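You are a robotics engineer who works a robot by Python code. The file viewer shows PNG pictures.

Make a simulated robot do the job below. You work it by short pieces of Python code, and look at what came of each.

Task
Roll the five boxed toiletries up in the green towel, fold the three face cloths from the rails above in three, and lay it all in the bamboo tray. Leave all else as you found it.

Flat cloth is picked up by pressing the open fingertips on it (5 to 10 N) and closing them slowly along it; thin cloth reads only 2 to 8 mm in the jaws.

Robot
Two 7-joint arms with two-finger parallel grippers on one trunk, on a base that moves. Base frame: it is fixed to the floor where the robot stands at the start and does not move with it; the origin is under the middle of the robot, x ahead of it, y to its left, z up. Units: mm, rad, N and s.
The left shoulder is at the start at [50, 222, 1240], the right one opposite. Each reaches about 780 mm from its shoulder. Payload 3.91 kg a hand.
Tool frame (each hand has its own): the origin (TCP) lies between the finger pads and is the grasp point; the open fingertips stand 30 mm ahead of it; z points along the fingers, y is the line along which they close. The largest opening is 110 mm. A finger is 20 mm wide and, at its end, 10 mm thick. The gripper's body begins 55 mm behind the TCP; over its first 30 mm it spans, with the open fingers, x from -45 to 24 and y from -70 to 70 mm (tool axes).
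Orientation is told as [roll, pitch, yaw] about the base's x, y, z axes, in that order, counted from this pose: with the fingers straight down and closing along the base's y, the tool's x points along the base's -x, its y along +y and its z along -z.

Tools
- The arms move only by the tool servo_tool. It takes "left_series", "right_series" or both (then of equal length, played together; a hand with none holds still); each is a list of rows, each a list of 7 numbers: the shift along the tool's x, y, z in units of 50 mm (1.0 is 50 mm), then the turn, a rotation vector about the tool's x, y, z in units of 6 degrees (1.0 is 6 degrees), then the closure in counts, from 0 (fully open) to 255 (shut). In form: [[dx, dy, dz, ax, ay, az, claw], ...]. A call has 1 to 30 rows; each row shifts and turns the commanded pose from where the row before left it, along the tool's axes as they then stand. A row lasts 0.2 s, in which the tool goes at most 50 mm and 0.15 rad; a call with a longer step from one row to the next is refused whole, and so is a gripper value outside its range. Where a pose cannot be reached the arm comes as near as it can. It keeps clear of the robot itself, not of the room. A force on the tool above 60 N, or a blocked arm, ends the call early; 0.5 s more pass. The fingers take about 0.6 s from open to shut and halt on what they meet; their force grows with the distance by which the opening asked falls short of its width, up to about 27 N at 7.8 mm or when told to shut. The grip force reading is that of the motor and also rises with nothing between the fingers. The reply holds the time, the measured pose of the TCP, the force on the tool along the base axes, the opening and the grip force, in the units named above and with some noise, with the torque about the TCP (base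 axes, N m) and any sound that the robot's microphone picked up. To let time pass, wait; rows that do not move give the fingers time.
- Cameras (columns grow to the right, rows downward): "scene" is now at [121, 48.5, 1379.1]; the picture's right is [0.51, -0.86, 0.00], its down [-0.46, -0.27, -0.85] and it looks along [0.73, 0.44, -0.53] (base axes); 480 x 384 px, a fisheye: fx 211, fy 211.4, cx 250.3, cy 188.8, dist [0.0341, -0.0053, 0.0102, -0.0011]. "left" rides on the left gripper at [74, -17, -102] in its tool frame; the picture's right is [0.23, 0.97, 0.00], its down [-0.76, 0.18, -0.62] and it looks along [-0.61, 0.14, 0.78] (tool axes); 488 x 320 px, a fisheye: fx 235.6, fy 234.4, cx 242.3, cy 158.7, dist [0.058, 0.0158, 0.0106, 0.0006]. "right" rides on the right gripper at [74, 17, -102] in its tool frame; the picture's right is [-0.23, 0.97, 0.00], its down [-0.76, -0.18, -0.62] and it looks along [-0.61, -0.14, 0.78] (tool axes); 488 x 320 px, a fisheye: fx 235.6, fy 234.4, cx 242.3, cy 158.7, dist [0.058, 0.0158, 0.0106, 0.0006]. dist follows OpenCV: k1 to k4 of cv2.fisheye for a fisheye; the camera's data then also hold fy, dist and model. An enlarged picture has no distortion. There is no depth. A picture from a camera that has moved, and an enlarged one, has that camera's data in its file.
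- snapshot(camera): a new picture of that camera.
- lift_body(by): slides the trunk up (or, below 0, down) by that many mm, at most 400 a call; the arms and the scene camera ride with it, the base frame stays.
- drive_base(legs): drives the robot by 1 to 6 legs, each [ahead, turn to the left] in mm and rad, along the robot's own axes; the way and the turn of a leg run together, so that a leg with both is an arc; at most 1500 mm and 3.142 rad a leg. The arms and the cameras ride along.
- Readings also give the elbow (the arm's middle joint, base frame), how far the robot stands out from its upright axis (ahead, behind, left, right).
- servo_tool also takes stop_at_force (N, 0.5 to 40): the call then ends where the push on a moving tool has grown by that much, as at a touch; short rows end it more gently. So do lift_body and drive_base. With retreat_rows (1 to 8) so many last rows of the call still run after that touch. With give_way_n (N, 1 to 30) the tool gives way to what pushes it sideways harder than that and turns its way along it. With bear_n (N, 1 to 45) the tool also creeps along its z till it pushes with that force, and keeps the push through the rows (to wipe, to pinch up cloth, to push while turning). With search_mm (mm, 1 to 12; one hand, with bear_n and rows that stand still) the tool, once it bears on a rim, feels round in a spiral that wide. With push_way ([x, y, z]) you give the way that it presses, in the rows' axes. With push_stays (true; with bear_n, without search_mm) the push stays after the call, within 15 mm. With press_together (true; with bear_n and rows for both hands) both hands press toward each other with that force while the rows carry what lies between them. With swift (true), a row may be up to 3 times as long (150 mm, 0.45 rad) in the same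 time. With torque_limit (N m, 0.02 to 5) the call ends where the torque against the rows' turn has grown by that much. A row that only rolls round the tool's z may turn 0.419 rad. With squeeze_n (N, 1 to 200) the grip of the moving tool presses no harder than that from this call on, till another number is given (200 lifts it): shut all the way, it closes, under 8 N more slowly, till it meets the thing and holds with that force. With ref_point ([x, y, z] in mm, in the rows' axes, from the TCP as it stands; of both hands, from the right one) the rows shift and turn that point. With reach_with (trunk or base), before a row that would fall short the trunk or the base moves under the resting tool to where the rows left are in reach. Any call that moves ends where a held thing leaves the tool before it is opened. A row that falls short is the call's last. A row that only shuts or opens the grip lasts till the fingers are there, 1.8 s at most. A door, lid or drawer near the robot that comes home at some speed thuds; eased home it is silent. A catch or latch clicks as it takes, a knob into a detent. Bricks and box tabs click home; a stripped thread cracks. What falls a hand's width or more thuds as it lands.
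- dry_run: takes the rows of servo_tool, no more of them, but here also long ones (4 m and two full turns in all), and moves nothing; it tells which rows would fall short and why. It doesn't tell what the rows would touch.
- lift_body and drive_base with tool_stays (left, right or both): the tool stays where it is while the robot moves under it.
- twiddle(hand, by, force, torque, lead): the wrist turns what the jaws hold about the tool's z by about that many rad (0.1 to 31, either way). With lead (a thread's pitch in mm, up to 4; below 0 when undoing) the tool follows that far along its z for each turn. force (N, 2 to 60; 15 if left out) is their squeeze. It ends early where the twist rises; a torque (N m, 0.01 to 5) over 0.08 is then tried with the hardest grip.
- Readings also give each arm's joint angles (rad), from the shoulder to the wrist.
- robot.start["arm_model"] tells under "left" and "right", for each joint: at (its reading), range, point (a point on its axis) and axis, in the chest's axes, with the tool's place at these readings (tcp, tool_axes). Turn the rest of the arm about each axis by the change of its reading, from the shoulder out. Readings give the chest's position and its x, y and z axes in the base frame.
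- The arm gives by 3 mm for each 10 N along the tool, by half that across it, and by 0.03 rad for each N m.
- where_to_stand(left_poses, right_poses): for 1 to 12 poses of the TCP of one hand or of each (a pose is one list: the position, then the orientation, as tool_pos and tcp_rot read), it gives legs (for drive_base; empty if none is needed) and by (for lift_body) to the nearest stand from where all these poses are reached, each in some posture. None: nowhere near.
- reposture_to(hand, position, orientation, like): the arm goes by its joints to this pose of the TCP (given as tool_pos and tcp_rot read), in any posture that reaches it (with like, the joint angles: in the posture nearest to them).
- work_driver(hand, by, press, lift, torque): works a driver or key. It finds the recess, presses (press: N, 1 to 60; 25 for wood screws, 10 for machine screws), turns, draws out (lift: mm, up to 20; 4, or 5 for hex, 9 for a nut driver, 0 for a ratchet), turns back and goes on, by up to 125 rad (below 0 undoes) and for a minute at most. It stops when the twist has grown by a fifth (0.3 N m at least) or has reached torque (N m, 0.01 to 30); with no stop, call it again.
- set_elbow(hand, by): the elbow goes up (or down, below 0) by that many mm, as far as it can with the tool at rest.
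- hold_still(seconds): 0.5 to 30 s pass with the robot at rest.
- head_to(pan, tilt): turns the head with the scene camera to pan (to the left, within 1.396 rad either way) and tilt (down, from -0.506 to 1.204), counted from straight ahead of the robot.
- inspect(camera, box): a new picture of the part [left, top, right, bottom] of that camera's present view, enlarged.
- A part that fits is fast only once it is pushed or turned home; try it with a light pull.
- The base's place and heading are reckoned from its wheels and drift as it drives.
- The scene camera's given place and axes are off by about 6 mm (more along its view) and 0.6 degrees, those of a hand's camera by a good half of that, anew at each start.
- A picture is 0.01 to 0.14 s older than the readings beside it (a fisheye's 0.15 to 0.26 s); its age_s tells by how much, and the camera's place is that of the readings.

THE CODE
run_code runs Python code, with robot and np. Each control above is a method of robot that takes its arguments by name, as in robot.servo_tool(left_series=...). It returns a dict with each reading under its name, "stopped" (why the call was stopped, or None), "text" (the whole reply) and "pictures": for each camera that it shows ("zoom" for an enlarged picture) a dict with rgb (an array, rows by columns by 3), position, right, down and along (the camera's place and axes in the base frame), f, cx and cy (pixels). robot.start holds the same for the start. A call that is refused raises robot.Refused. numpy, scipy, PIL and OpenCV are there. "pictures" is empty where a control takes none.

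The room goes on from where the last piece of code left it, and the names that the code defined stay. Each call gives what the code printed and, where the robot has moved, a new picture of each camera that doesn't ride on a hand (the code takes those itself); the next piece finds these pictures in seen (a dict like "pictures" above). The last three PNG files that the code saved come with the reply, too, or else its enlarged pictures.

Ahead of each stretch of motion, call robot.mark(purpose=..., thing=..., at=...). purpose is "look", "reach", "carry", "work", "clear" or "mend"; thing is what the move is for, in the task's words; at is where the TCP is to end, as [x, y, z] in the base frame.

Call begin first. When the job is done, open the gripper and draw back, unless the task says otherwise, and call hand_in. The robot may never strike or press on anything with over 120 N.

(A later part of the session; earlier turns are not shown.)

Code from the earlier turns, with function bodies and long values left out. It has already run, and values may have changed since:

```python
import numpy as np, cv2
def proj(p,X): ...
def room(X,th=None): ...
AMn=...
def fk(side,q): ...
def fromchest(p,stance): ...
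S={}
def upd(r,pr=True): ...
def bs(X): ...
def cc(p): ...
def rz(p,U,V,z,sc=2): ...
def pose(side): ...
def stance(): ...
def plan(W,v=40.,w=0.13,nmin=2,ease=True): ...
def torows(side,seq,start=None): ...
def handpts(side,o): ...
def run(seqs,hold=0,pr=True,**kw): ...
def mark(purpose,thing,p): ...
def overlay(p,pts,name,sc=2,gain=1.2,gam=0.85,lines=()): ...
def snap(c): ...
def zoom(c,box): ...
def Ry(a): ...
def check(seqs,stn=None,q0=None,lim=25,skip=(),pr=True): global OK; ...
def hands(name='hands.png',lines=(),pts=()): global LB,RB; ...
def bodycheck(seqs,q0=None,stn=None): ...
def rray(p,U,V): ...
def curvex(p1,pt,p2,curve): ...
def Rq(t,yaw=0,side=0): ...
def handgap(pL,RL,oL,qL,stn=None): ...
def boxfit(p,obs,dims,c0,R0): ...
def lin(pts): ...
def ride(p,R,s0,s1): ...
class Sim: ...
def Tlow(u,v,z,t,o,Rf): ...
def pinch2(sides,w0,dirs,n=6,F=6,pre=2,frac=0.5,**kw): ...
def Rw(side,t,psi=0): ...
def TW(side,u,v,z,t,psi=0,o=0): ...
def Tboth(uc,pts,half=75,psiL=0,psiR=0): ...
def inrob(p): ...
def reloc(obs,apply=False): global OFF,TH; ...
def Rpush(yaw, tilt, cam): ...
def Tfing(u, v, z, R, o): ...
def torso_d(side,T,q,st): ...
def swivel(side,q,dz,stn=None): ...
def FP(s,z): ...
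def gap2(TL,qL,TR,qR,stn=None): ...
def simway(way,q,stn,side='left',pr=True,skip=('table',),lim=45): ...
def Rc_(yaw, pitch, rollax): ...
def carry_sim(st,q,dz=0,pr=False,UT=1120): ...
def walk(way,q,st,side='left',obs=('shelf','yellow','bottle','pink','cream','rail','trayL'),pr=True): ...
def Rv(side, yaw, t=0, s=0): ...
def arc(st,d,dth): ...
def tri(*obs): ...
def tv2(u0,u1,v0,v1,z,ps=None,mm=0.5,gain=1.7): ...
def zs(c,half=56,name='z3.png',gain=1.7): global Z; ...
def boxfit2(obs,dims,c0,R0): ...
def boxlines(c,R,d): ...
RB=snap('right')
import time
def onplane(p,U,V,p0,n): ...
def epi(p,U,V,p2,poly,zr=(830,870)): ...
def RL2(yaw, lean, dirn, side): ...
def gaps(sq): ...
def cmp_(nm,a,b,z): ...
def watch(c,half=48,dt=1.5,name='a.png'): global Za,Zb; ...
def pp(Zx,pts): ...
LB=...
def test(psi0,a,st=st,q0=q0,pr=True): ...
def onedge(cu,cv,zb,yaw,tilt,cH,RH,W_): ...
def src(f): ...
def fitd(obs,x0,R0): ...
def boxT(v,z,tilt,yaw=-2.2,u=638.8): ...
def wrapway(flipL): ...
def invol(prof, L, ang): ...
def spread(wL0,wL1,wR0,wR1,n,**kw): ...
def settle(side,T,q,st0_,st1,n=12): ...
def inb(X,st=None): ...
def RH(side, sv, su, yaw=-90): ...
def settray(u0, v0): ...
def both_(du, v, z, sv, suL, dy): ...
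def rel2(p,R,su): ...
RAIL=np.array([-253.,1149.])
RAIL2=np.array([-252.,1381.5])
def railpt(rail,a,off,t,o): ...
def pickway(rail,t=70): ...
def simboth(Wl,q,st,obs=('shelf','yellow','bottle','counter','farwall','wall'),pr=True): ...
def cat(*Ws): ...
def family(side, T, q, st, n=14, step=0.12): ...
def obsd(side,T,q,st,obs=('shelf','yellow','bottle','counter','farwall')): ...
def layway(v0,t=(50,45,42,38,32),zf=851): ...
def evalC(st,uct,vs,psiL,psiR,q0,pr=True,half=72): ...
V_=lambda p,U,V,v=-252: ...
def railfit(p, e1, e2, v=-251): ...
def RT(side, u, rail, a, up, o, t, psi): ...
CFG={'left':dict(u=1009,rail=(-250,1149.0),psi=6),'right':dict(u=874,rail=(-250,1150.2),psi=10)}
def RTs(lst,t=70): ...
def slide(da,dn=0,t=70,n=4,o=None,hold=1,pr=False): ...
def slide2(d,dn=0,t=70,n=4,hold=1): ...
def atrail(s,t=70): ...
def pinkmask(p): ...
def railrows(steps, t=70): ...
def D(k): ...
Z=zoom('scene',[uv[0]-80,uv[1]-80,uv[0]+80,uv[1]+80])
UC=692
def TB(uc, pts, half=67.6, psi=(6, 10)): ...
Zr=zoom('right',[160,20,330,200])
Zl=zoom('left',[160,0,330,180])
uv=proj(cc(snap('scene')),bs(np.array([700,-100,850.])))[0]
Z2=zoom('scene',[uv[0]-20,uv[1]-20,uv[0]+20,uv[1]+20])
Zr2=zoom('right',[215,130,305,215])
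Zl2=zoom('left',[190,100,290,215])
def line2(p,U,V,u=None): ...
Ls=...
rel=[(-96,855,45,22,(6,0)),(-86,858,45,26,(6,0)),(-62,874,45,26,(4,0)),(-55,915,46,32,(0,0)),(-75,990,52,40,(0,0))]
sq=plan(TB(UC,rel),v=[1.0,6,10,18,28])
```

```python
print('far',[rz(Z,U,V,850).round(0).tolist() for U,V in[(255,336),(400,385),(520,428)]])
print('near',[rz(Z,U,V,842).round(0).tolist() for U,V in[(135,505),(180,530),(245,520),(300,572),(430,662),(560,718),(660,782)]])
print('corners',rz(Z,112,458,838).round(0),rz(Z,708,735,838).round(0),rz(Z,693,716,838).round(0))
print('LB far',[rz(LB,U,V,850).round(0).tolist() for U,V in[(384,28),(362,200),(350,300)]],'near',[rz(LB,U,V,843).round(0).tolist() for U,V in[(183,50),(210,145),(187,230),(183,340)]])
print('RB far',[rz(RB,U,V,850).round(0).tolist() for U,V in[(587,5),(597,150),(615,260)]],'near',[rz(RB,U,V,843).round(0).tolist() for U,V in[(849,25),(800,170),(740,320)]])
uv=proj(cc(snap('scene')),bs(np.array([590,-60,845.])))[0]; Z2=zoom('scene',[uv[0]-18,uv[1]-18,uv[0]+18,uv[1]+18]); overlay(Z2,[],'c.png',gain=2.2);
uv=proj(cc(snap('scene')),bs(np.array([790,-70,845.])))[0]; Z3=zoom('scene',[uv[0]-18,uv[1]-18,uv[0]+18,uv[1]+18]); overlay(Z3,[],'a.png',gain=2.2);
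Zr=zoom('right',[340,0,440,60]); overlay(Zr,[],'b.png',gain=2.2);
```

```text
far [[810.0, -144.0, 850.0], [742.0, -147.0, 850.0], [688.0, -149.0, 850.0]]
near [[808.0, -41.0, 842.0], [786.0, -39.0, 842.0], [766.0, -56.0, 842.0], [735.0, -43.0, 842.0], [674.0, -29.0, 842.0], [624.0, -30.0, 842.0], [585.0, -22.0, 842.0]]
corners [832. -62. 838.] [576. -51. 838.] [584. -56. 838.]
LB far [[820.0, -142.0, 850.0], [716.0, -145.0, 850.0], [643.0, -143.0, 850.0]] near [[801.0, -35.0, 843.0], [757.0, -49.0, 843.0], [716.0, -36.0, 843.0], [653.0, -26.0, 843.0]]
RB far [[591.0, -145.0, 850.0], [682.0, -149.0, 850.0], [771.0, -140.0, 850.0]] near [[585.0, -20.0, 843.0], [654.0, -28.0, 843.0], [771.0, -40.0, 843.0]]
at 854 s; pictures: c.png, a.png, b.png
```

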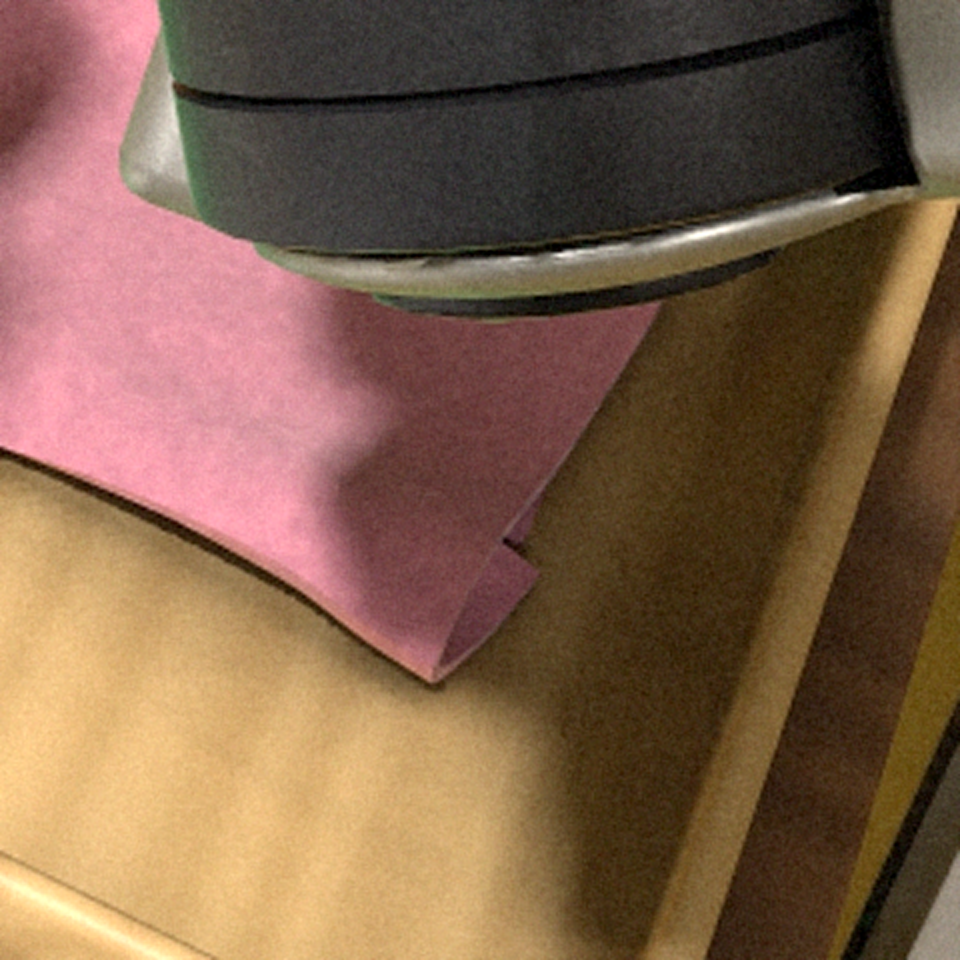

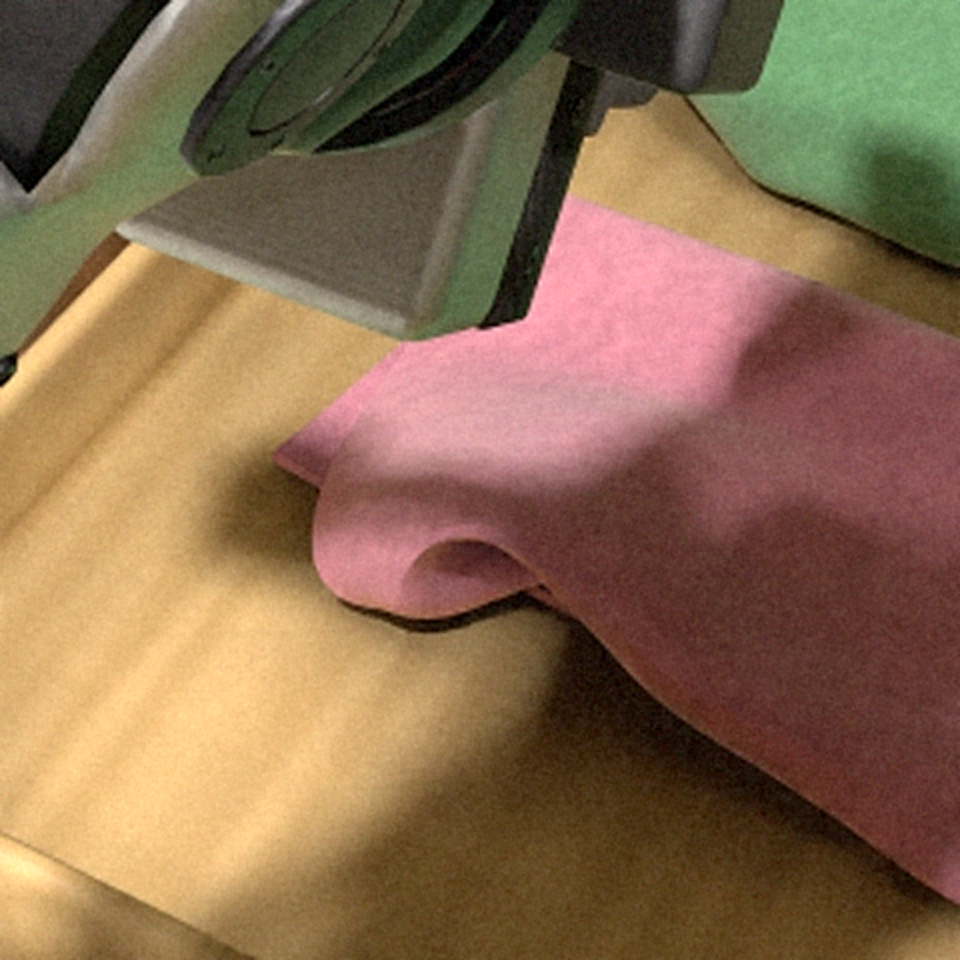

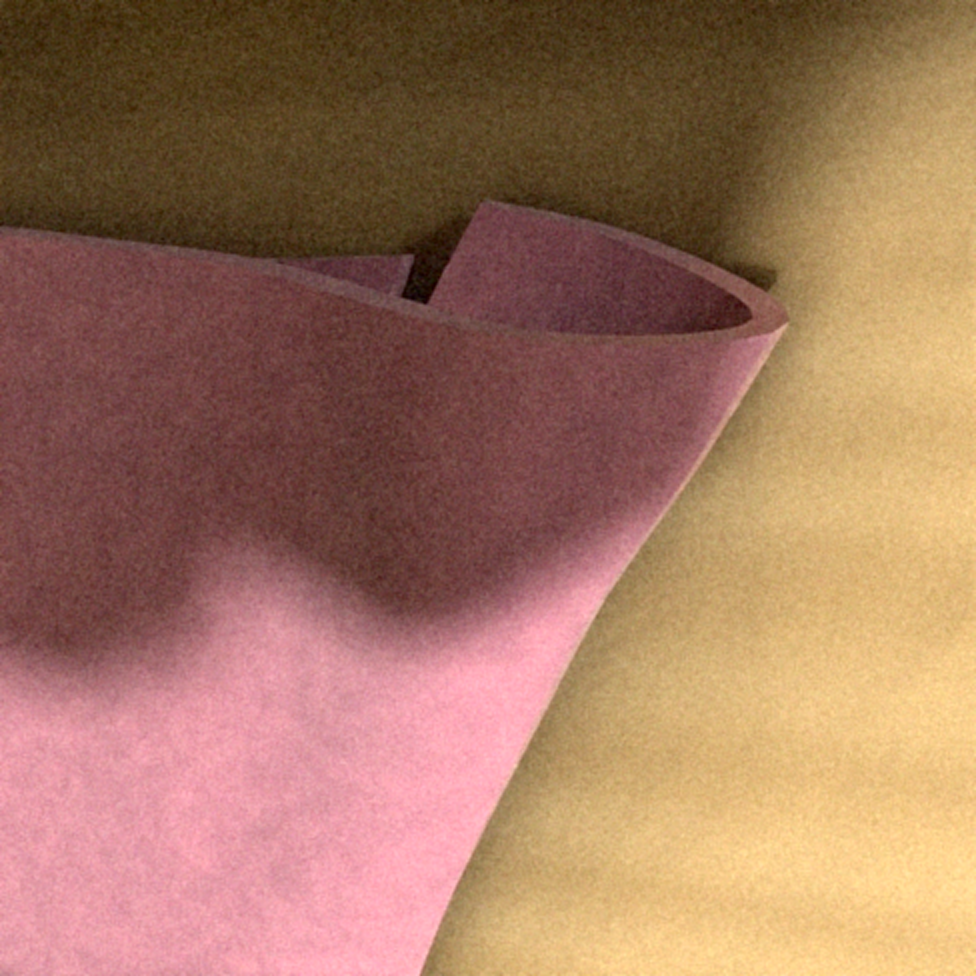

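```python
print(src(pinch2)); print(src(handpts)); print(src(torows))
# fold F2 size by tangents, and the roll's near side
Ls=[line2(Z,*q) for q in[(255,336),(400,385),(520,428)]]+[line2(LB,*q) for q in[(383,40),(372,120),(362,200),(350,300)]]+[line2(RB,*q) for q in[(587,5),(592,70),(597,150),(615,260)]]
for n,c,X in Ls: print(X,np.round(np.degrees(np.arctan2(-n[0],n[1])),1),[ (r,round(float((c-r-n[1]*(836+r))/n[0]-r),1)) for r in(6,9,12)])
print('roll near',[rz(LB,U,V,845).round(0).tolist() for U,V in[(440,45),(405,90),(395,150),(382,230)]],[rz(RB,U,V,845).round(0).tolist() for U,V in[(525,10),(558,40),(570,100),(582,190)]])
for psi in((0,0),(3,5),(6,10)):
    W=TB(699,[(-120,930,20,20),(-143,870,2,20),(-134,840,0,33),(-110,940,5,0),(-75,1020,15,0),(-165,925,15,0),(-108,852,15,0)],86,psi)
    sq=plan(W,v=25); check(sq,lim=20,skip=('pink','table')); bodycheck(sq); print(gaps(sq))
```

```text
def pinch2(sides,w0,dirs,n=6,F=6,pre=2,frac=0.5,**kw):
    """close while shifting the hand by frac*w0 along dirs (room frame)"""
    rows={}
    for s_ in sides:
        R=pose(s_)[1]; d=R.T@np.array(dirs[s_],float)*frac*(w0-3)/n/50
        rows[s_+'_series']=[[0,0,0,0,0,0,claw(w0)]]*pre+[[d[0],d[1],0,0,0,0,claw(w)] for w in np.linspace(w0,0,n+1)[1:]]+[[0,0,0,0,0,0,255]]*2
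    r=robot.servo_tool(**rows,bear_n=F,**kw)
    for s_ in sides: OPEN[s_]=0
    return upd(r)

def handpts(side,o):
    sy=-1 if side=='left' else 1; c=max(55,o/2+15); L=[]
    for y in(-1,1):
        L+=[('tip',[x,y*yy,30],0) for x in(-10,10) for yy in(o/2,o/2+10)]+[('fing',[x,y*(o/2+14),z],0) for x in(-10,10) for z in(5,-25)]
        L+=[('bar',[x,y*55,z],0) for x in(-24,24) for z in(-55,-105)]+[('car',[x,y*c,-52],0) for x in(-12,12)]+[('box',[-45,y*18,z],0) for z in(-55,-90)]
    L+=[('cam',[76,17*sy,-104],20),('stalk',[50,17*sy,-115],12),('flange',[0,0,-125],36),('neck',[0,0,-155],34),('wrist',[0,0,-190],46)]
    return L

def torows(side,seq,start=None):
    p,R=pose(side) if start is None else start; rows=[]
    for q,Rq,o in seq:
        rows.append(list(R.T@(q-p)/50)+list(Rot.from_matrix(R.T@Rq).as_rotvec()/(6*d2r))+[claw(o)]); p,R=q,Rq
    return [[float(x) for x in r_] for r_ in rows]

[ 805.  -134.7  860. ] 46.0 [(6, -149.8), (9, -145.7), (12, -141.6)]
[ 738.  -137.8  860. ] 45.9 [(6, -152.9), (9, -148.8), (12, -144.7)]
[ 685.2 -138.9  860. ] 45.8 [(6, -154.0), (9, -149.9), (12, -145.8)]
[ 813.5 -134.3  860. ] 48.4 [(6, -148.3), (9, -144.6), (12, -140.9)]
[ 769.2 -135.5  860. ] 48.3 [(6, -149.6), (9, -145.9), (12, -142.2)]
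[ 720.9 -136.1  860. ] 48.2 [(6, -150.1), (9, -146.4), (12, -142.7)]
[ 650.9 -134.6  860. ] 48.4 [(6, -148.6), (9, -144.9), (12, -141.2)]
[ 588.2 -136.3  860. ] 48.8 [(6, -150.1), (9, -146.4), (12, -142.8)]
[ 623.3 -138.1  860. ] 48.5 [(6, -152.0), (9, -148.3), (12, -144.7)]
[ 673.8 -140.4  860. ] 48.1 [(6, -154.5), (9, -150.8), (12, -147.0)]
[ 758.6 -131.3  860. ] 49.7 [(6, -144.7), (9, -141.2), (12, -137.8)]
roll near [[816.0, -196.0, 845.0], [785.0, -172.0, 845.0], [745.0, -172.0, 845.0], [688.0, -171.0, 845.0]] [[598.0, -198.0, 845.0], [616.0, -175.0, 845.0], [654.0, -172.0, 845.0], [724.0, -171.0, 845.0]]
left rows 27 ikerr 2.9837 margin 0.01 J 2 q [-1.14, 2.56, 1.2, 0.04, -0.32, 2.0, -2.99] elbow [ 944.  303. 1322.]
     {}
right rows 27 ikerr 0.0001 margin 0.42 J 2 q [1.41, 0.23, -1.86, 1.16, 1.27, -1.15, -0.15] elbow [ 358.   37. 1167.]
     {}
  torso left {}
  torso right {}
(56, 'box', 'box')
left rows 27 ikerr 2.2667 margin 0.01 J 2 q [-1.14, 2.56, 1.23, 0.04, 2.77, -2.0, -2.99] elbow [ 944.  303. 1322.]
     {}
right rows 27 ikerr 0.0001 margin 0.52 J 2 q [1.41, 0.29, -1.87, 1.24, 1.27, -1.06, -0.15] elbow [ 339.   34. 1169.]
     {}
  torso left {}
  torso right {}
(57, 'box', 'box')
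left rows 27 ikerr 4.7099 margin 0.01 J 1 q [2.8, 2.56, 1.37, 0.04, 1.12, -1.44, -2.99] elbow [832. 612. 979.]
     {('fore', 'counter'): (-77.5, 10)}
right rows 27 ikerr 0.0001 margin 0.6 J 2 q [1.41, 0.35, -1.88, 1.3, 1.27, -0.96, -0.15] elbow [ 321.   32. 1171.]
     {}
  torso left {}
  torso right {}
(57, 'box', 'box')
at 854 s; pictures: none, as the robot has not moved
```

```python
print(AMn['left']['rng'].round(2).tolist())
st=stance(); qL=np.array(S['left_joint angles']); qR=np.array(S['right_joint angles'])
def rep(W,q,st=None,obs=('shelf','yellow','bottle','counter')):
    st=st or stance(); q2,res=simboth(W,q,st,obs=obs,pr=False)
    return q2,([float(res['mg'][0]),*res['mg'][1:]],float(res['e']),res['torso'],res['gap'],res['obs'],{s:fromchest(fk(s,q2[s])[2][3],st).round().tolist() for s in q2})
cur={s:[pose(s)+(40,)] for s in CFG}
for dz in(60,120,180,240):
    q={'left':swivel('left',qL,dz),'right':qR}
    print('dz',dz,q['left'].round(2),fromchest(fk('left',q['left'])[2][3],st).round())
    W=cat(cur,TB(699,[(-120,930,20,20),(-143,870,2,20),(-134,840,0,33),(-110,940,5,0),(-75,1020,15,0),(-165,925,15,0),(-108,852,15,0),(-90,960,40,50)],86,(0,3)))
    q,r=rep(W,q); print('   pink',r)
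    W=cat({s:[W[s][-1]] for s in W},Tboth(674,pickway(RAIL),86,0,3)); q,r=rep(W,q); print('   cream',r)
    W=cat({s:[W[s][-1]] for s in W},TB(701,[(-10,1020,35,0),(-90,925,30,0),(-35,852,18,0),(-30,960,40,50),(-100,1100,60,50)],86,(0,3))); q,r=rep(W,q); print('   lay2',r)
    W=cat({s:[W[s][-1]] for s in W},Tboth(712,pickway(RAIL2,78),86,0,3)); q,r=rep(W,q); print('   grey',r)
    W=cat({s:[W[s][-1]] for s in W},TB(701,[(-60,1200,55,0),(60,1020,30,0),(-20,925,25,0),(25,860,12,0),(25,960,20,50)],86,(0,3))); q,r=rep(W,q); print('   lay3',r)
```

```text
[[-1.15, 2.97], [-0.4, 2.57], [-2.57, 2.57], [0.03, 2.51], [-2.86, 2.86], [-2.01, 2.01], [-3.0, 3.0]]
dz 60 [ 0.86  0.47 -1.    1.82  0.3  -1.26 -0.78] [ 908.  317. 1050.]
   pink ([0.01, 'l', 2, 1], 2.257, 99, 58, (96, 'shelf', 'l', 'elbow', 0), {'left': [943.0, 303.0, 1323.0], 'right': [334.0, 29.0, 1234.0]})
   cream ([0.01, 'l', 2, 0], 1.843, 99, 87, (110, 'shelf', 'l', 'elbow', 0), {'left': [943.0, 304.0, 1324.0], 'right': [303.0, 44.0, 1319.0]})
   lay2 ([0.01, 'l', 2, 0], 2.085, 99, 87, (109, 'shelf', 'l', 'elbow', 1), {'left': [943.0, 304.0, 1324.0], 'right': [334.0, 39.0, 1299.0]})
   grey ([0.01, 'l', 2, 0], 1.664, 99, 87, (110, 'shelf', 'l', 'elbow', 0), {'left': [943.0, 304.0, 1325.0], 'right': [328.0, 92.0, 1405.0]})
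   lay3 ([0.01, 'l', 2, 0], 2.071, 99, 87, (109, 'shelf', 'l', 'elbow', 1), {'left': [944.0, 303.0, 1323.0], 'right': [332.0, 29.0, 1234.0]})
dz 120 [ 1.11  0.57 -1.32  1.82  0.4  -1.18 -0.54] [ 938.  303. 1109.]
   pink ([0.01, 'l', 3, 7], 4.525, 36, 22, (45, 'shelf', 'l', 'elbow', 0), {'left': [521.0, 673.0, 1123.0], 'right': [334.0, 29.0, 1234.0]})
   cream ([0.01, 'l', 3, 0], 4.907, 36, 87, (232, 'counter', 'l', 'bar', 0), {'left': [521.0, 673.0, 1123.0], 'right': [303.0, 44.0, 1319.0]})
   lay2 ([0.01, 'l', 3, 0], 4.542, 36, 87, (130, 'counter', 'l', 'bar', 2), {'left': [521.0, 673.0, 1123.0], 'right': [334.0, 39.0, 1299.0]})
   grey ([0.01, 'l', 3, 0], 4.984, 36, 87, (256, 'shelf', 'l', 'wrist', 0), {'left': [521.0, 673.0, 1123.0], 'right': [328.0, 92.0, 1405.0]})
   lay3 ([0.01, 'l', 3, 0], 4.636, 36, 87, (113, 'counter', 'l', 'bar', 3), {'left': [521.0, 673.0, 1123.0], 'right': [332.0, 29.0, 1234.0]})
dz 180 [ 1.38  0.59 -1.65  1.82  0.48 -1.08 -0.3 ] [ 948.  288. 1170.]
   pink ([0.01, 'l', 2, 7], 2.524, 99, 21, (-7, 'shelf', 'l', 'elbow', 1), {'left': [943.0, 303.0, 1323.0], 'right': [334.0, 29.0, 1234.0]})
   cream ([0.01, 'l', 2, 0], 1.843, 99, 87, (110, 'shelf', 'l', 'elbow', 0), {'left': [943.0, 304.0, 1324.0], 'right': [303.0, 44.0, 1319.0]})
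   lay2 ([0.01, 'l', 2, 0], 2.085, 99, 87, (109, 'shelf', 'l', 'elbow', 1), {'left': [943.0, 304.0, 1324.0], 'right': [334.0, 39.0, 1299.0]})
   grey ([0.01, 'l', 2, 0], 1.664, 99, 87, (110, 'shelf', 'l', 'elbow', 0), {'left': [943.0, 304.0, 1325.0], 'right': [328.0, 92.0, 1405.0]})
   lay3 ([0.01, 'l', 2, 0], 2.071, 99, 87, (109, 'shelf', 'l', 'elbow', 1), {'left': [944.0, 303.0, 1323.0], 'right': [332.0, 29.0, 1234.0]})
dz 240 [ 1.63  0.53 -1.97  1.82  0.52 -0.97 -0.07] [ 940.  272. 1230.]
   pink ([0.01, 'l', 1, 7], 4.131, 99, 31, (58, 'shelf', 'l', 'elbow', 0), {'left': [943.0, 303.0, 1323.0], 'right': [334.0, 29.0, 1234.0]})
   cream ([0.01, 'l', 2, 0], 1.846, 99, 87, (110, 'shelf', 'l', 'elbow', 0), {'left': [943.0, 304.0, 1324.0], 'right': [303.0, 44.0, 1319.0]})
   lay2 ([0.01, 'l', 2, 0], 2.085, 99, 87, (109, 'shelf', 'l', 'elbow', 1), {'left': [943.0, 304.0, 1324.0], 'right': [334.0, 39.0, 1299.0]})
   grey ([0.01, 'l', 2, 0], 1.664, 99, 87, (110, 'shelf', 'l', 'elbow', 0), {'left': [943.0, 304.0, 1325.0], 'right': [328.0, 92.0, 1405.0]})
   lay3 ([0.01, 'l', 2, 0], 2.071, 99, 87, (109, 'shelf', 'l', 'elbow', 1), {'left': [944.0, 303.0, 1323.0], 'right': [332.0, 29.0, 1234.0]})
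at 854 s; pictures: none, as the robot has not moved
```

```python
def seqs_(half=86,psi=(0,3)):
    return [('pink',TB(699,[(-120,930,20,20),(-143,870,2,20),(-134,840,0,33),(-110,940,5,0),(-75,1020,15,0),(-165,925,15,0),(-108,852,15,0),(-90,960,40,50)],half,psi)),
     ('cream',Tboth(674,pickway(RAIL),half,*psi)),
     ('lay2',TB(701,[(-10,1020,35,0),(-90,925,30,0),(-35,852,18,0),(-30,960,40,50),(-100,1100,60,50)],half,psi)),
     ('grey',Tboth(712,pickway(RAIL2,78),half,*psi)),
     ('lay3',TB(701,[(-60,1200,55,0),(60,1020,30,0),(-20,925,25,0),(25,860,12,0),(25,960,20,50)],half,psi))]
def evalD(d,dth,zs_,dz=0,psi=(0,3),pr=True):
    st0=stance(); st=arc(st0,d,dth); q={'left':swivel('left',qL,dz) if dz else qL,'right':qR}
    last={s:[pose(s)+(40,)] for s in CFG}; prev=st0; print('d',d,'dth',dth,'dz',dz,np.round(st,2))
    for (nm,W),z in zip(seqs_(psi=psi),zs_):
        s1=(st[0],st[1],st[2],z); q={s:settle(s,last[s][0],q[s],prev,s1) for s in q}; prev=s1
        W=cat(last,W); q,r=rep(W,q,s1); last={s:[W[s][-1]] for s in W}; print('   ',nm,z,r)
evalD(70,0,[1180,1180,1180,1240,1200])
evalD(110,0,[1180,1180,1180,1240,1200])
evalD(0,0,[1090,1180,1180,1240,1200],dz=60)
```

```text
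d 70 dth 0 dz 0 [ 520.75  382.18   -1.22 1221.  ]
    pink 1180 ([0.1, 'l', 6, 3], 0.0, 99, 58, (32, 'yellow', 'l', 'elbow', 0), {'left': [955.0, 262.0, 1027.0], 'right': [338.0, -37.0, 1206.0]})
    cream 1180 ([0.26, 'r', 6, 4], 0.0, 99, 87, (70, 'shelf', 'l', 'elbow', 4), {'left': [942.0, 216.0, 1065.0], 'right': [307.0, -15.0, 1295.0]})
    lay2 1180 ([0.21, 'r', 6, 4], 0.0, 99, 87, (52, 'shelf', 'l', 'elbow', 0), {'left': [967.0, 254.0, 1053.0], 'right': [346.0, -23.0, 1273.0]})
    grey 1240 ([0.23, 'r', 6, 0], 0.0, 99, 87, (20, 'shelf', 'l', 'elbow', 0), {'left': [946.0, 190.0, 1214.0], 'right': [330.0, 24.0, 1423.0]})
    lay3 1200 ([0.09, 'l', 4, 1], 0.0, 72, 87, (9, 'shelf', 'l', 'elbow', 1), {'left': [972.0, 287.0, 1048.0], 'right': [354.0, -37.0, 1212.0]})
d 110 dth 0 dz 0 [ 534.33  344.56   -1.22 1221.  ]
    pink 1180 ([0.1, 'l', 6, 3], 0.0, 99, 58, (16, 'yellow', 'l', 'elbow', 0), {'left': [986.0, 238.0, 1039.0], 'right': [352.0, -75.0, 1198.0]})
    cream 1180 ([0.13, 'r', 6, 4], 0.0, 99, 87, (56, 'shelf', 'l', 'elbow', 4), {'left': [972.0, 189.0, 1078.0], 'right': [320.0, -52.0, 1295.0]})
    lay2 1180 ([0.1, 'r', 6, 0], 0.0, 82, 87, (29, 'shelf', 'l', 'elbow', 0), {'left': [996.0, 229.0, 1068.0], 'right': [366.0, -59.0, 1278.0]})
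    grey 1240 ([0.12, 'r', 6, 0], 0.0, 99, 87, (-4, 'shelf', 'l', 'elbow', 0), {'left': [976.0, 167.0, 1225.0], 'right': [337.0, -6.0, 1432.0]})
    lay3 1200 ([0.01, 'l', 4, 1], 0.085, 32, 87, (-10, 'shelf', 'l', 'elbow', 1), {'left': [1000.0, 264.0, 1059.0], 'right': [381.0, -72.0, 1231.0]})
d 0 dth 0 dz 60 [ 496.99  448.03   -1.22 1221.  ]
    pink 1090 ([0.01, 'l', 1, 7], 3.366, 99, -6, (42, 'yellow', 'l', 'elbow', 0), {'left': [688.0, 188.0, 1158.0], 'right': [315.0, 36.0, 1162.0]})
    cream 1180 ([0.01, 'l', 1, 0], 3.494, 99, 39, (232, 'counter', 'l', 'bar', 0), {'left': [685.0, 198.0, 1281.0], 'right': [294.0, 48.0, 1288.0]})
    lay2 1180 ([0.01, 'l', 1, 0], 4.517, 35, -1, (130, 'counter', 'l', 'bar', 2), {'left': [521.0, 673.0, 1082.0], 'right': [326.0, 42.0, 1271.0]})
    grey 1240 ([0.01, 'l', 3, 0], 4.975, 36, 87, (256, 'shelf', 'l', 'wrist', 0), {'left': [521.0, 673.0, 1142.0], 'right': [327.0, 84.0, 1413.0]})
    lay3 1200 ([0.01, 'l', 3, 0], 4.647, 36, 87, (113, 'counter', 'l', 'bar', 3), {'left': [521.0, 673.0, 1102.0], 'right': [328.0, 29.0, 1217.0]})
at 854 s; pictures: none, as the robot has not moved
```

```python
for d,dth,z in((30,-0.12,1180),(40,-0.2,1190),(55,-0.1,1200),(20,-0.25,1180)):
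    evalD(d,dth,[z,z,z,1250,1210],psi=(4,3))
```

```text
d 30 dth -0.12 dz 0 [ 505.46  419.25   -1.34 1221.  ]
    pink 1180 ([0.1, 'l', 6, 3], 0.0, 99, 57, (39, 'yellow', 'l', 'elbow', 0), {'left': [944.0, 263.0, 1040.0], 'right': [325.0, 25.0, 1208.0]})
    cream 1180 ([0.45, 'r', 6, 4], 0.0, 99, 76, (70, 'shelf', 'l', 'elbow', 4), {'left': [930.0, 222.0, 1076.0], 'right': [296.0, 45.0, 1295.0]})
    lay2 1180 ([0.28, 'l', 6, 0], 0.0, 99, 76, (46, 'shelf', 'l', 'elbow', 0), {'left': [956.0, 259.0, 1066.0], 'right': [327.0, 39.0, 1276.0]})
    grey 1250 ([0.43, 'r', 6, 0], 0.0, 99, 76, (24, 'shelf', 'l', 'elbow', 0), {'left': [933.0, 201.0, 1222.0], 'right': [326.0, 82.0, 1427.0]})
    lay3 1210 ([0.13, 'l', 4, 1], 0.0, 99, 76, (9, 'shelf', 'l', 'elbow', 1), {'left': [963.0, 293.0, 1068.0], 'right': [331.0, 24.0, 1223.0]})
d 40 dth -0.2 dz 0 [ 506.74  409.24   -1.42 1221.  ]
    pink 1190 ([0.1, 'l', 6, 3], 0.0, 99, 57, (33, 'yellow', 'l', 'elbow', 0), {'left': [961.0, 254.0, 1055.0], 'right': [326.0, 31.0, 1211.0]})
    cream 1190 ([0.43, 'l', 4, 4], 0.0, 99, 76, (57, 'shelf', 'l', 'elbow', 0), {'left': [946.0, 211.0, 1085.0], 'right': [297.0, 50.0, 1301.0]})
    lay2 1190 ([0.23, 'l', 4, 0], 0.0, 99, 76, (21, 'shelf', 'l', 'elbow', 0), {'left': [973.0, 252.0, 1080.0], 'right': [327.0, 45.0, 1280.0]})
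    grey 1250 ([0.35, 'l', 4, 0], 0.0, 99, 76, (5, 'shelf', 'l', 'elbow', 0), {'left': [946.0, 184.0, 1222.0], 'right': [326.0, 89.0, 1426.0]})
    lay3 1210 ([0.02, 'l', 4, 1], 0.0, 95, 76, (-9, 'shelf', 'l', 'elbow', 1), {'left': [978.0, 282.0, 1079.0], 'right': [328.0, 31.0, 1221.0]})
d 55 dth -0.1 dz 0 [ 513.05  395.43   -1.32 1221.  ]
    pink 1200 ([0.1, 'l', 6, 3], 0.0, 99, 57, (40, 'yellow', 'l', 'elbow', 0), {'left': [954.0, 258.0, 1048.0], 'right': [332.0, -4.0, 1216.0]})
    cream 1200 ([0.37, 'r', 6, 4], 0.0, 99, 76, (62, 'shelf', 'l', 'elbow', 4), {'left': [941.0, 215.0, 1081.0], 'right': [303.0, 15.0, 1308.0]})
    lay2 1200 ([0.26, 'l', 4, 0], 0.0, 99, 76, (35, 'shelf', 'l', 'elbow', 0), {'left': [966.0, 253.0, 1073.0], 'right': [337.0, 8.0, 1285.0]})
    grey 1250 ([0.34, 'r', 6, 0], 0.0, 99, 76, (16, 'shelf', 'l', 'elbow', 0), {'left': [943.0, 184.0, 1220.0], 'right': [326.0, 55.0, 1429.0]})
    lay3 1210 ([0.05, 'l', 4, 1], 0.0, 85, 76, (6, 'shelf', 'l', 'elbow', 1), {'left': [970.0, 282.0, 1062.0], 'right': [339.0, -4.0, 1219.0]})
d 20 dth -0.25 dz 0 [ 501.38  428.52   -1.47 1221.  ]
    pink 1180 ([0.01, 'r', 4, 1], 0.137, 99, 57, (33, 'yellow', 'l', 'elbow', 0), {'left': [957.0, 258.0, 1054.0], 'right': [319.0, 61.0, 1187.0]})
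    cream 1180 ([0.4, 'r', 2, 1], 0.0, 99, 76, (60, 'shelf', 'l', 'elbow', 0), {'left': [941.0, 216.0, 1082.0], 'right': [292.0, 74.0, 1274.0]})
    lay2 1180 ([0.26, 'l', 4, 0], 0.0, 99, 76, (23, 'shelf', 'l', 'elbow', 0), {'left': [968.0, 256.0, 1079.0], 'right': [319.0, 71.0, 1255.0]})
    grey 1250 ([0.19, 'r', 2, 1], 0.0, 99, 76, (7, 'shelf', 'l', 'elbow', 0), {'left': [939.0, 192.0, 1221.0], 'right': [329.0, 108.0, 1408.0]})
    lay3 1210 ([0.06, 'l', 4, 1], 0.0, 99, 76, (-16, 'shelf', 'l', 'elbow', 1), {'left': [975.0, 289.0, 1088.0], 'right': [320.0, 61.0, 1202.0]})
at 854 s; pictures: none, as the robot has not moved
```

```python
for d,dth,z in((45,0,1170),(50,0.0,1185),(55,0.05,1180)):
    evalD(d,dth,[z,z,z,1240,1180],psi=(4,3))
```

```text
d 45 dth 0 dz 0 [ 512.26  405.7    -1.22 1221.  ]
    pink 1170 ([0.1, 'l', 6, 3], 0.0, 99, 57, (40, 'yellow', 'l', 'elbow', 0), {'left': [939.0, 263.0, 1031.0], 'right': [330.0, -13.0, 1204.0]})
    cream 1170 ([0.33, 'r', 6, 4], 0.0, 99, 76, (75, 'shelf', 'l', 'elbow', 4), {'left': [926.0, 224.0, 1072.0], 'right': [299.0, 10.0, 1289.0]})
    lay2 1170 ([0.24, 'l', 6, 0], 0.0, 99, 76, (58, 'shelf', 'l', 'elbow', 0), {'left': [951.0, 258.0, 1058.0], 'right': [335.0, 3.0, 1270.0]})
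    grey 1240 ([0.31, 'r', 6, 0], 0.0, 99, 76, (31, 'shelf', 'l', 'elbow', 0), {'left': [930.0, 206.0, 1223.0], 'right': [327.0, 46.0, 1421.0]})
    lay3 1180 ([0.12, 'l', 6, 1], 0.0, 97, 76, (22, 'shelf', 'l', 'elbow', 1), {'left': [957.0, 284.0, 1043.0], 'right': [341.0, -13.0, 1208.0]})
d 50 dth 0.0 dz 0 [ 513.96  401.     -1.22 1221.  ]
    pink 1185 ([0.1, 'l', 6, 3], 0.0, 99, 57, (44, 'yellow', 'l', 'elbow', 0), {'left': [938.0, 266.0, 1033.0], 'right': [334.0, -18.0, 1211.0]})
    cream 1185 ([0.32, 'r', 6, 4], 0.0, 99, 76, (75, 'shelf', 'l', 'elbow', 4), {'left': [925.0, 225.0, 1072.0], 'right': [303.0, 3.0, 1298.0]})
    lay2 1185 ([0.25, 'l', 6, 0], 0.0, 99, 76, (58, 'shelf', 'l', 'elbow', 0), {'left': [950.0, 260.0, 1059.0], 'right': [339.0, -5.0, 1277.0]})
    grey 1240 ([0.29, 'r', 6, 0], 0.0, 99, 76, (34, 'shelf', 'l', 'elbow', 0), {'left': [929.0, 200.0, 1218.0], 'right': [328.0, 42.0, 1422.0]})
    lay3 1180 ([0.1, 'l', 6, 1], 0.0, 92, 76, (28, 'shelf', 'l', 'elbow', 1), {'left': [958.0, 281.0, 1041.0], 'right': [343.0, -18.0, 1207.0]})
d 55 dth 0.05 dz 0 [ 516.95  396.78   -1.17 1221.  ]
    pink 1180 ([0.1, 'l', 6, 3], 0.0, 99, 57, (44, 'yellow', 'l', 'elbow', 0), {'left': [934.0, 266.0, 1029.0], 'right': [337.0, -32.0, 1209.0]})
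    cream 1180 ([0.27, 'r', 6, 4], 0.0, 99, 76, (78, 'shelf', 'l', 'elbow', 4), {'left': [922.0, 226.0, 1070.0], 'right': [305.0, -10.0, 1294.0]})
    lay2 1180 ([0.22, 'r', 6, 4], 0.0, 99, 76, (61, 'yellow', 'l', 'elbow', 2), {'left': [947.0, 260.0, 1056.0], 'right': [344.0, -18.0, 1274.0]})
    grey 1240 ([0.25, 'r', 6, 0], 0.0, 99, 76, (37, 'shelf', 'l', 'elbow', 0), {'left': [927.0, 204.0, 1220.0], 'right': [330.0, 28.0, 1421.0]})
    lay3 1180 ([0.1, 'l', 6, 1], 0.0, 87, 76, (30, 'shelf', 'l', 'elbow', 1), {'left': [956.0, 283.0, 1041.0], 'right': [350.0, -32.0, 1207.0]})
at 854 s; pictures: none, as the robot has not moved
```

```python
mark('mend','pink face cloth',[785,-143,905])
upd(robot.drive_base(legs=[[50,0]]),False); upd(robot.lift_body(by=-35),False); print(np.round(stance(),3))
PS=(3,2)
W=TB(699,[(-135,915,18,24,(-2,0)),(-144,878,0,20,(-3,0))],86,PS)
sq=plan(W,v=22,w=0.11); check(sq,lim=20,skip=('pink','table')); print(gaps(sq))
if OK:
    run(sq,hold=1); time.sleep(0.3); hands(); zs((700,-130,860),half=56,name='z3.png',gain=1.6)
```

```text
[ 513.52  402.27   -1.23 1186.4 ]
left rows 10 ikerr 0.0001 margin 0.26 J 2 q [1.22, -0.15, -0.64, 0.46, 0.5, -1.62, -1.51] elbow [ 781.  146. 1102.]
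     {}
right rows 10 ikerr 0.0001 margin 0.6 J 6 q [1.47, 0.29, -1.72, 1.1, 1.58, -1.34, -0.42] elbow [ 355.  -13. 1155.]
     {}
(55, 'box', 'box')
t=859.8 stopped=None base=[159.0, 616.8, -0.613] chest z=1186.3
left: p=[ 782.91 -141.56  906.8 ] z=[0.05, 0.0, -1.0] y=[-0.0, -1.0, -0.0] F=[ 1.92  0.97 -0.3 ] open=20.2 gf=0.1 elbow=[ 781.  147. 1102.]
     q=[1.22, -0.15, -0.65, 0.46, 0.5, -1.62, -1.51]
right: p=[ 611.33 -145.52  907.4 ] z=[0.04, -0.0, -1.0] y=[-0.0, 1.0, -0.0] F=[ 0.35  1.35 -0.6 ] open=20.2 gf=0.1 elbow=[ 354.  -14. 1152.]
     q=[1.46, 0.3, -1.7, 1.11, 1.56, -1.35, -0.42]
  | left joints allow a turn about the tool's z of: [1.571, -4.712] | right joints allow a turn about the tool's z of: [3.316, -2.443] | stops so far: 3
   err {'left': [-0.5, 0.9, -1.2], 'right': [-0.6, -0.0, -0.6]}
at 860 s; pictures: scene, hands.png, z3.png
```

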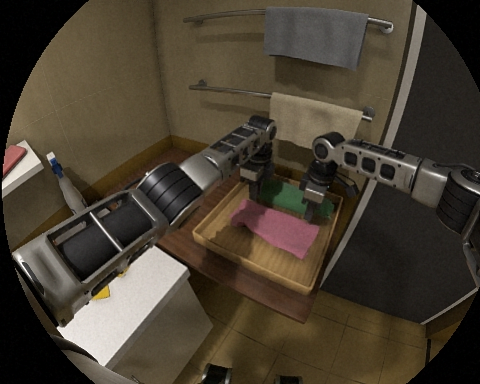

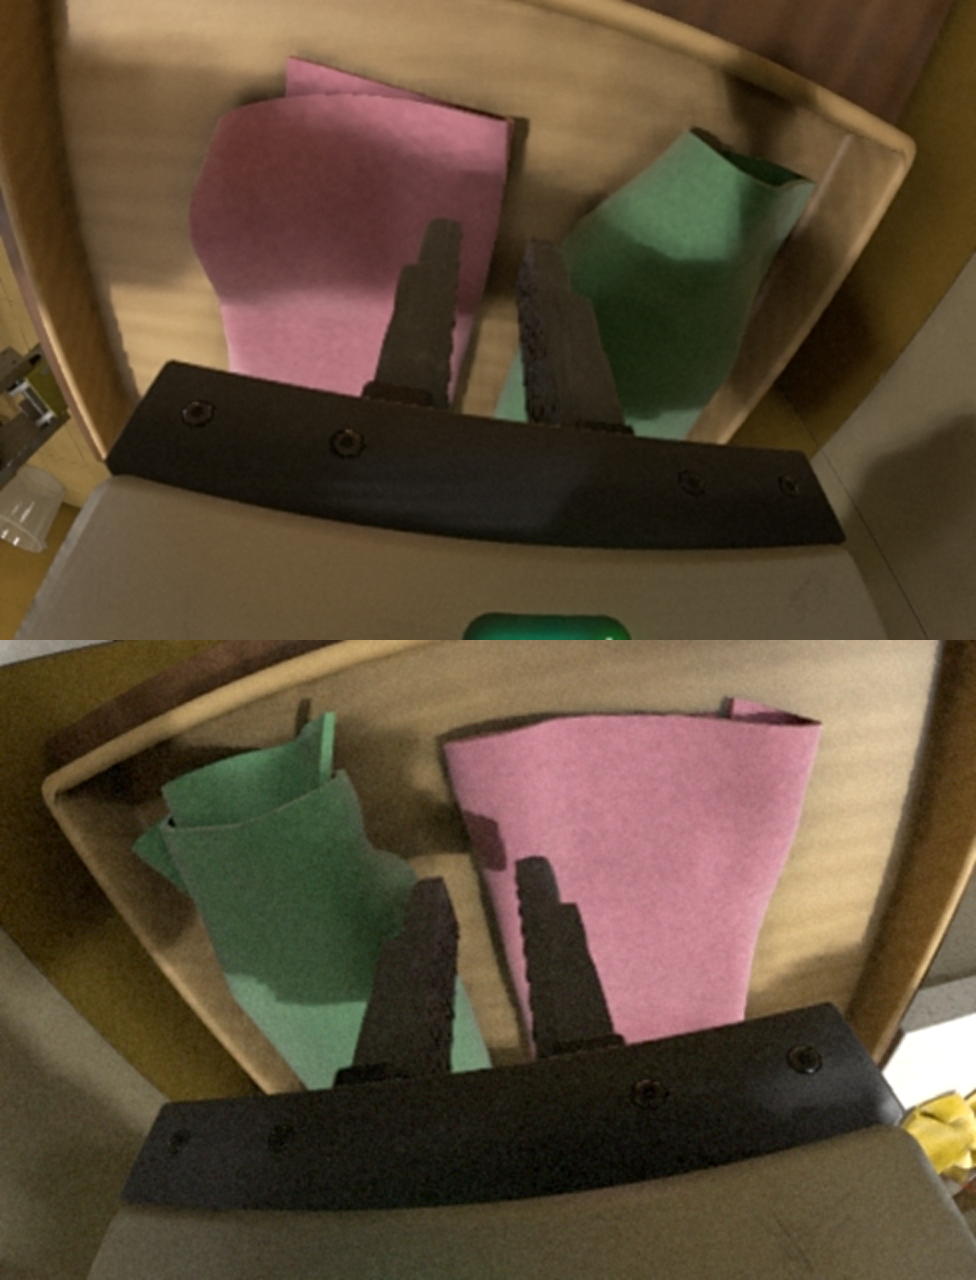

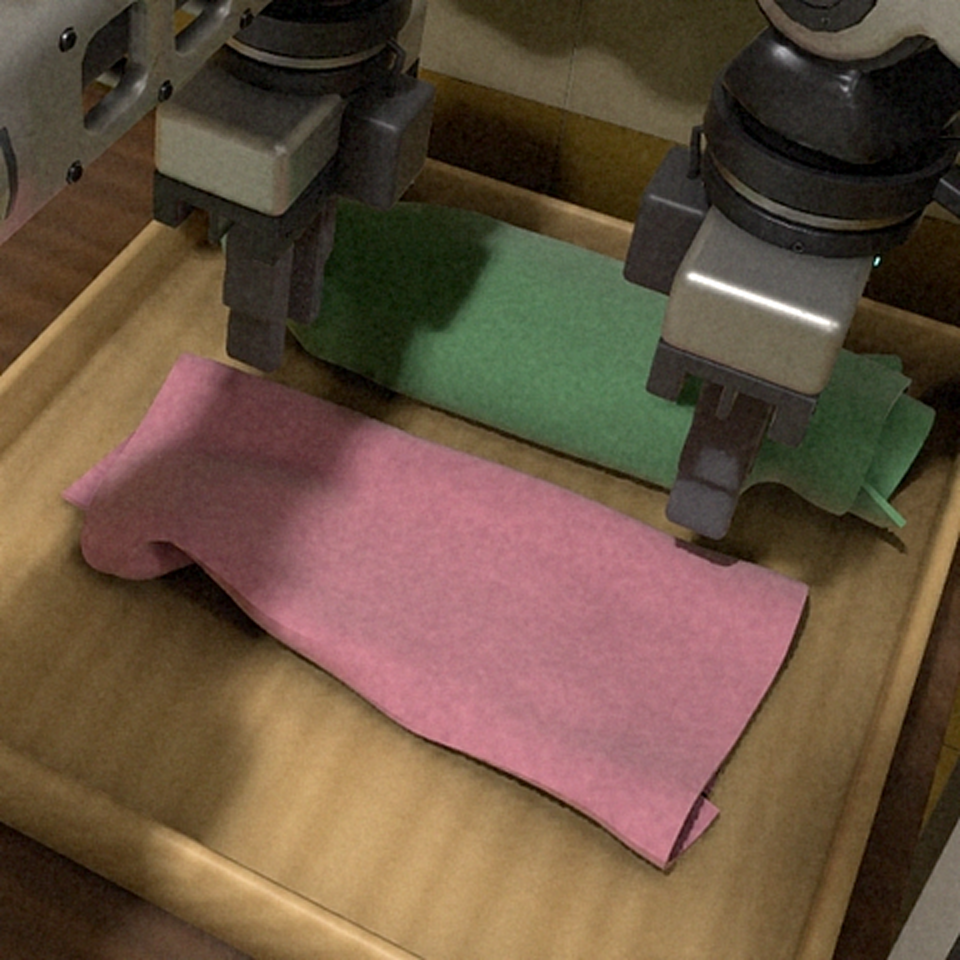

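```python
print('L edge',[rz(LB,U,V,845).round(1).tolist() for U,V in[(513,120),(500,200),(487,270),(465,370)]],'hem',rz(LB,289,56,838).round(1),'roll',[rz(LB,U,V,855).round(0).tolist() for U,V in[(565,237),(520,350),(500,405)]])
print('R edge',[rz(RB,U,V,845).round(1).tolist() for U,V in[(444,104),(468,190),(495,280),(528,405)]],'tuck',rz(RB,733,58,838).round(1),'F1',rz(RB,822,83,845).round(1),'roll',[rz(RB,U,V,855).round(0).tolist() for U,V in[(410,222),(458,345),(490,425)]])
print('corners',tri((LB,513,120),(Z,186,354)),tri((RB,444,104),(Z,808,588)),tri((LB,289,56),(Z,63,496)),tri((RB,733,58),(Z,718,811)))
```

```text
L edge [[820.6, -143.0, 845.0], [790.0, -145.7, 845.0], [759.3, -147.8, 845.0], [704.0, -149.8, 845.0]] hem [828.1 -59.7 838. ] roll [[785.0, -171.0, 855.0], [729.0, -169.0, 855.0], [694.0, -169.0, 855.0]]
R edge [[570.8, -148.8, 845.0], [604.1, -148.8, 845.0], [646.4, -147.9, 845.0], [731.1, -148.2, 845.0]] tuck [573.6 -45.4 838. ] F1 [583.9 -11.8 845. ] roll [[607.0, -171.0, 855.0], [670.0, -170.0, 855.0], [731.0, -169.0, 855.0]]
corners (array([ 822.5, -141.7,  851.2]), np.float64(1.0)) (array([ 572.3, -149.3,  843.6]), np.float64(1.2)) (array([829.1, -60.3, 840.7]), np.float64(0.8)) (array([574.3, -47.5, 841.8]), np.float64(1.6))
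at 860 s; pictures: none, as the robot has not moved
```

```python
W=TB(697,[(-141.5,854,0,24,(-3,0)),(-137,846,0,28,(-1,0)),(-131.5,841.5,0,34,(3,0))],86,PS)
sq=plan(W,v=[9,4,3]); check(sq,lim=20,skip=('pink','table'),pr=False)
F0={s:room(S[s+'_wrist_force']) for s in CFG}
if OK:
    run(sq,hold=2,pr=False); print({s:(room(S[s+'_wrist_force'])-F0[s]).round(1) for s in CFG},{s:(pose(s)[0]+30*pose(s)[1][:,2]).round(1) for s in CFG}); time.sleep(0.3); hands(); zs((700,-130,860),half=56,name='z3.png',gain=1.6)
```

```text
{'left': array([-0.6, -1.8,  1.3]), 'right': array([-1. , -2.8,  2.7])} {'left': array([ 782.8, -133.1,  841.7]), 'right': array([ 610.9, -129.4,  842.6])}
at 862 s; pictures: scene, hands.png, z3.png
```

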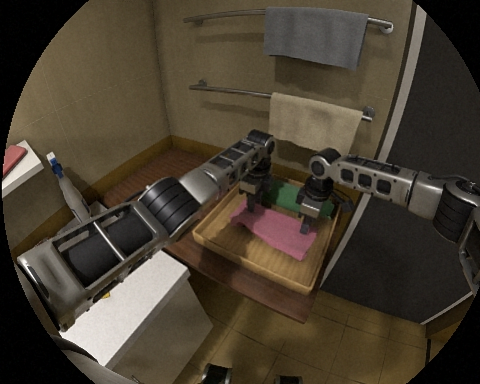

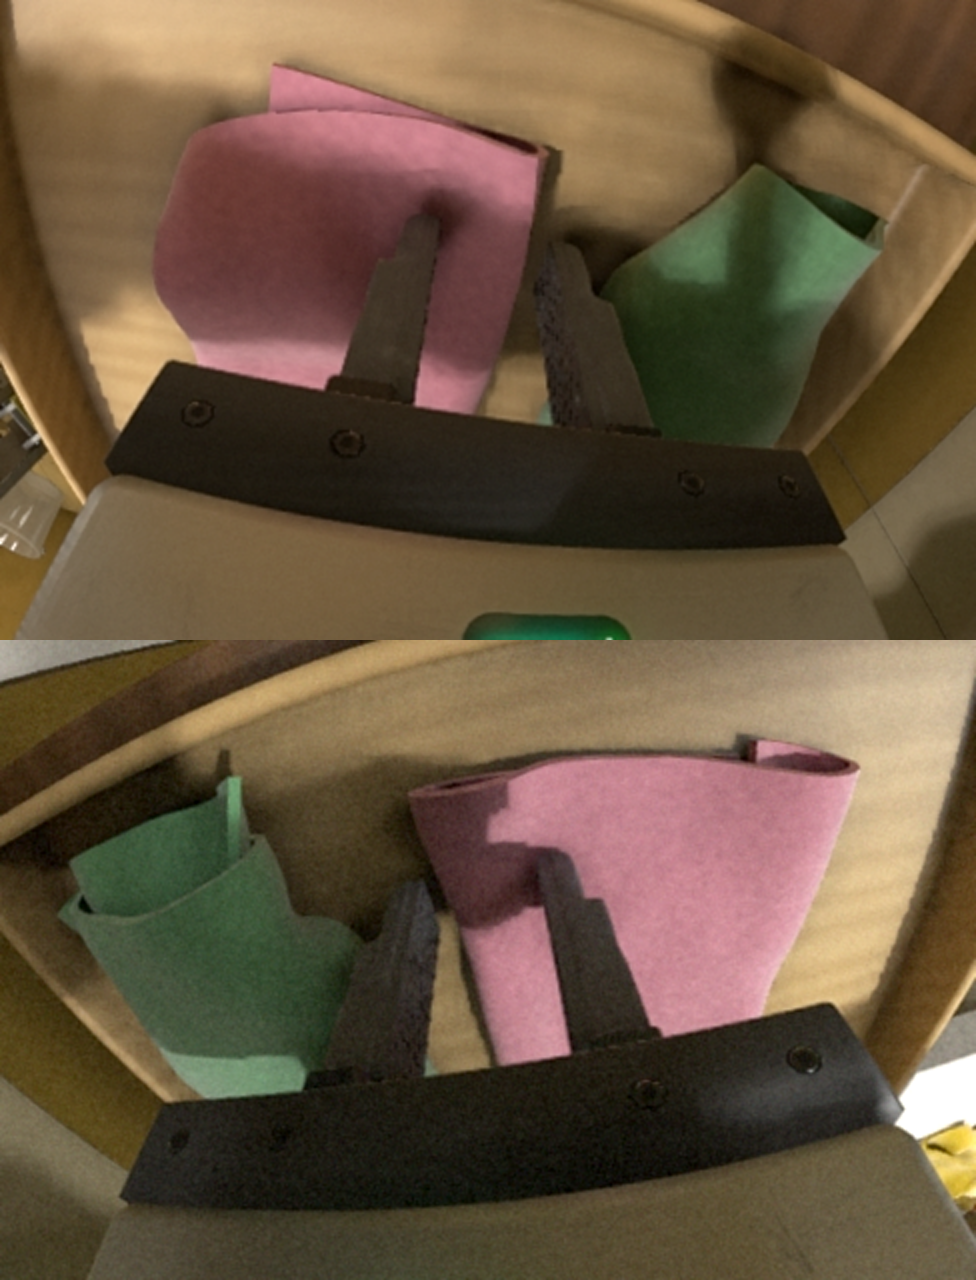

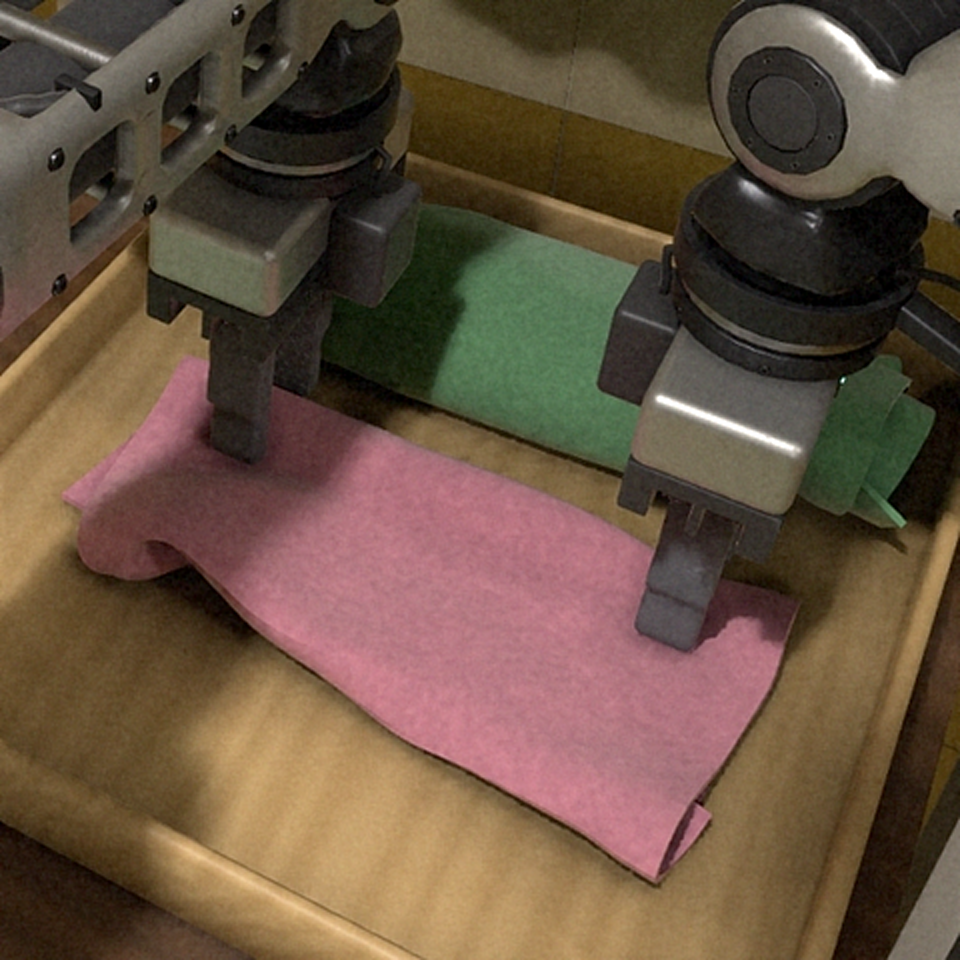

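```python
pinch2(['left','right'],34,{'left':[0,1,0],'right':[0,1,0]},n=7,F=6,pre=3,frac=0.5,squeeze_n=200)
time.sleep(0.3); hands(); zs((700,-130,860),half=56,name='z3.png',gain=1.6)
```

```text
t=864.9 stopped=None base=[159.0, 616.8, -0.613] chest z=1186.3
left: p=[ 780.37 -119.26  870.2 ] z=[0.05, -0.01, -1.0] y=[-0.0, -1.0, 0.01] F=[-2.65 -3.03  6.  ] open=7.3 gf=22.0 elbow=[ 797.  170. 1053.]
     q=[1.05, -0.07, -0.66, 0.71, 0.48, -1.65, -1.45]
right: p=[ 611.07 -115.01  872.  ] z=[0.05, -0.0, -1.0] y=[0.0, 1.0, -0.0] F=[ 2.74 -3.91  5.3 ] open=5.1 gf=7.0 elbow=[ 343.  -12. 1133.]
     q=[1.4, 0.33, -1.72, 1.23, 1.49, -1.28, -0.31]
  | left joints allow a turn about the tool's z of: [1.571, -4.712] | right joints allow a turn about the tool's z of: [3.316, -2.618] | stops so far: 3
at 865 s; pictures: scene, hands.png, z3.png
```

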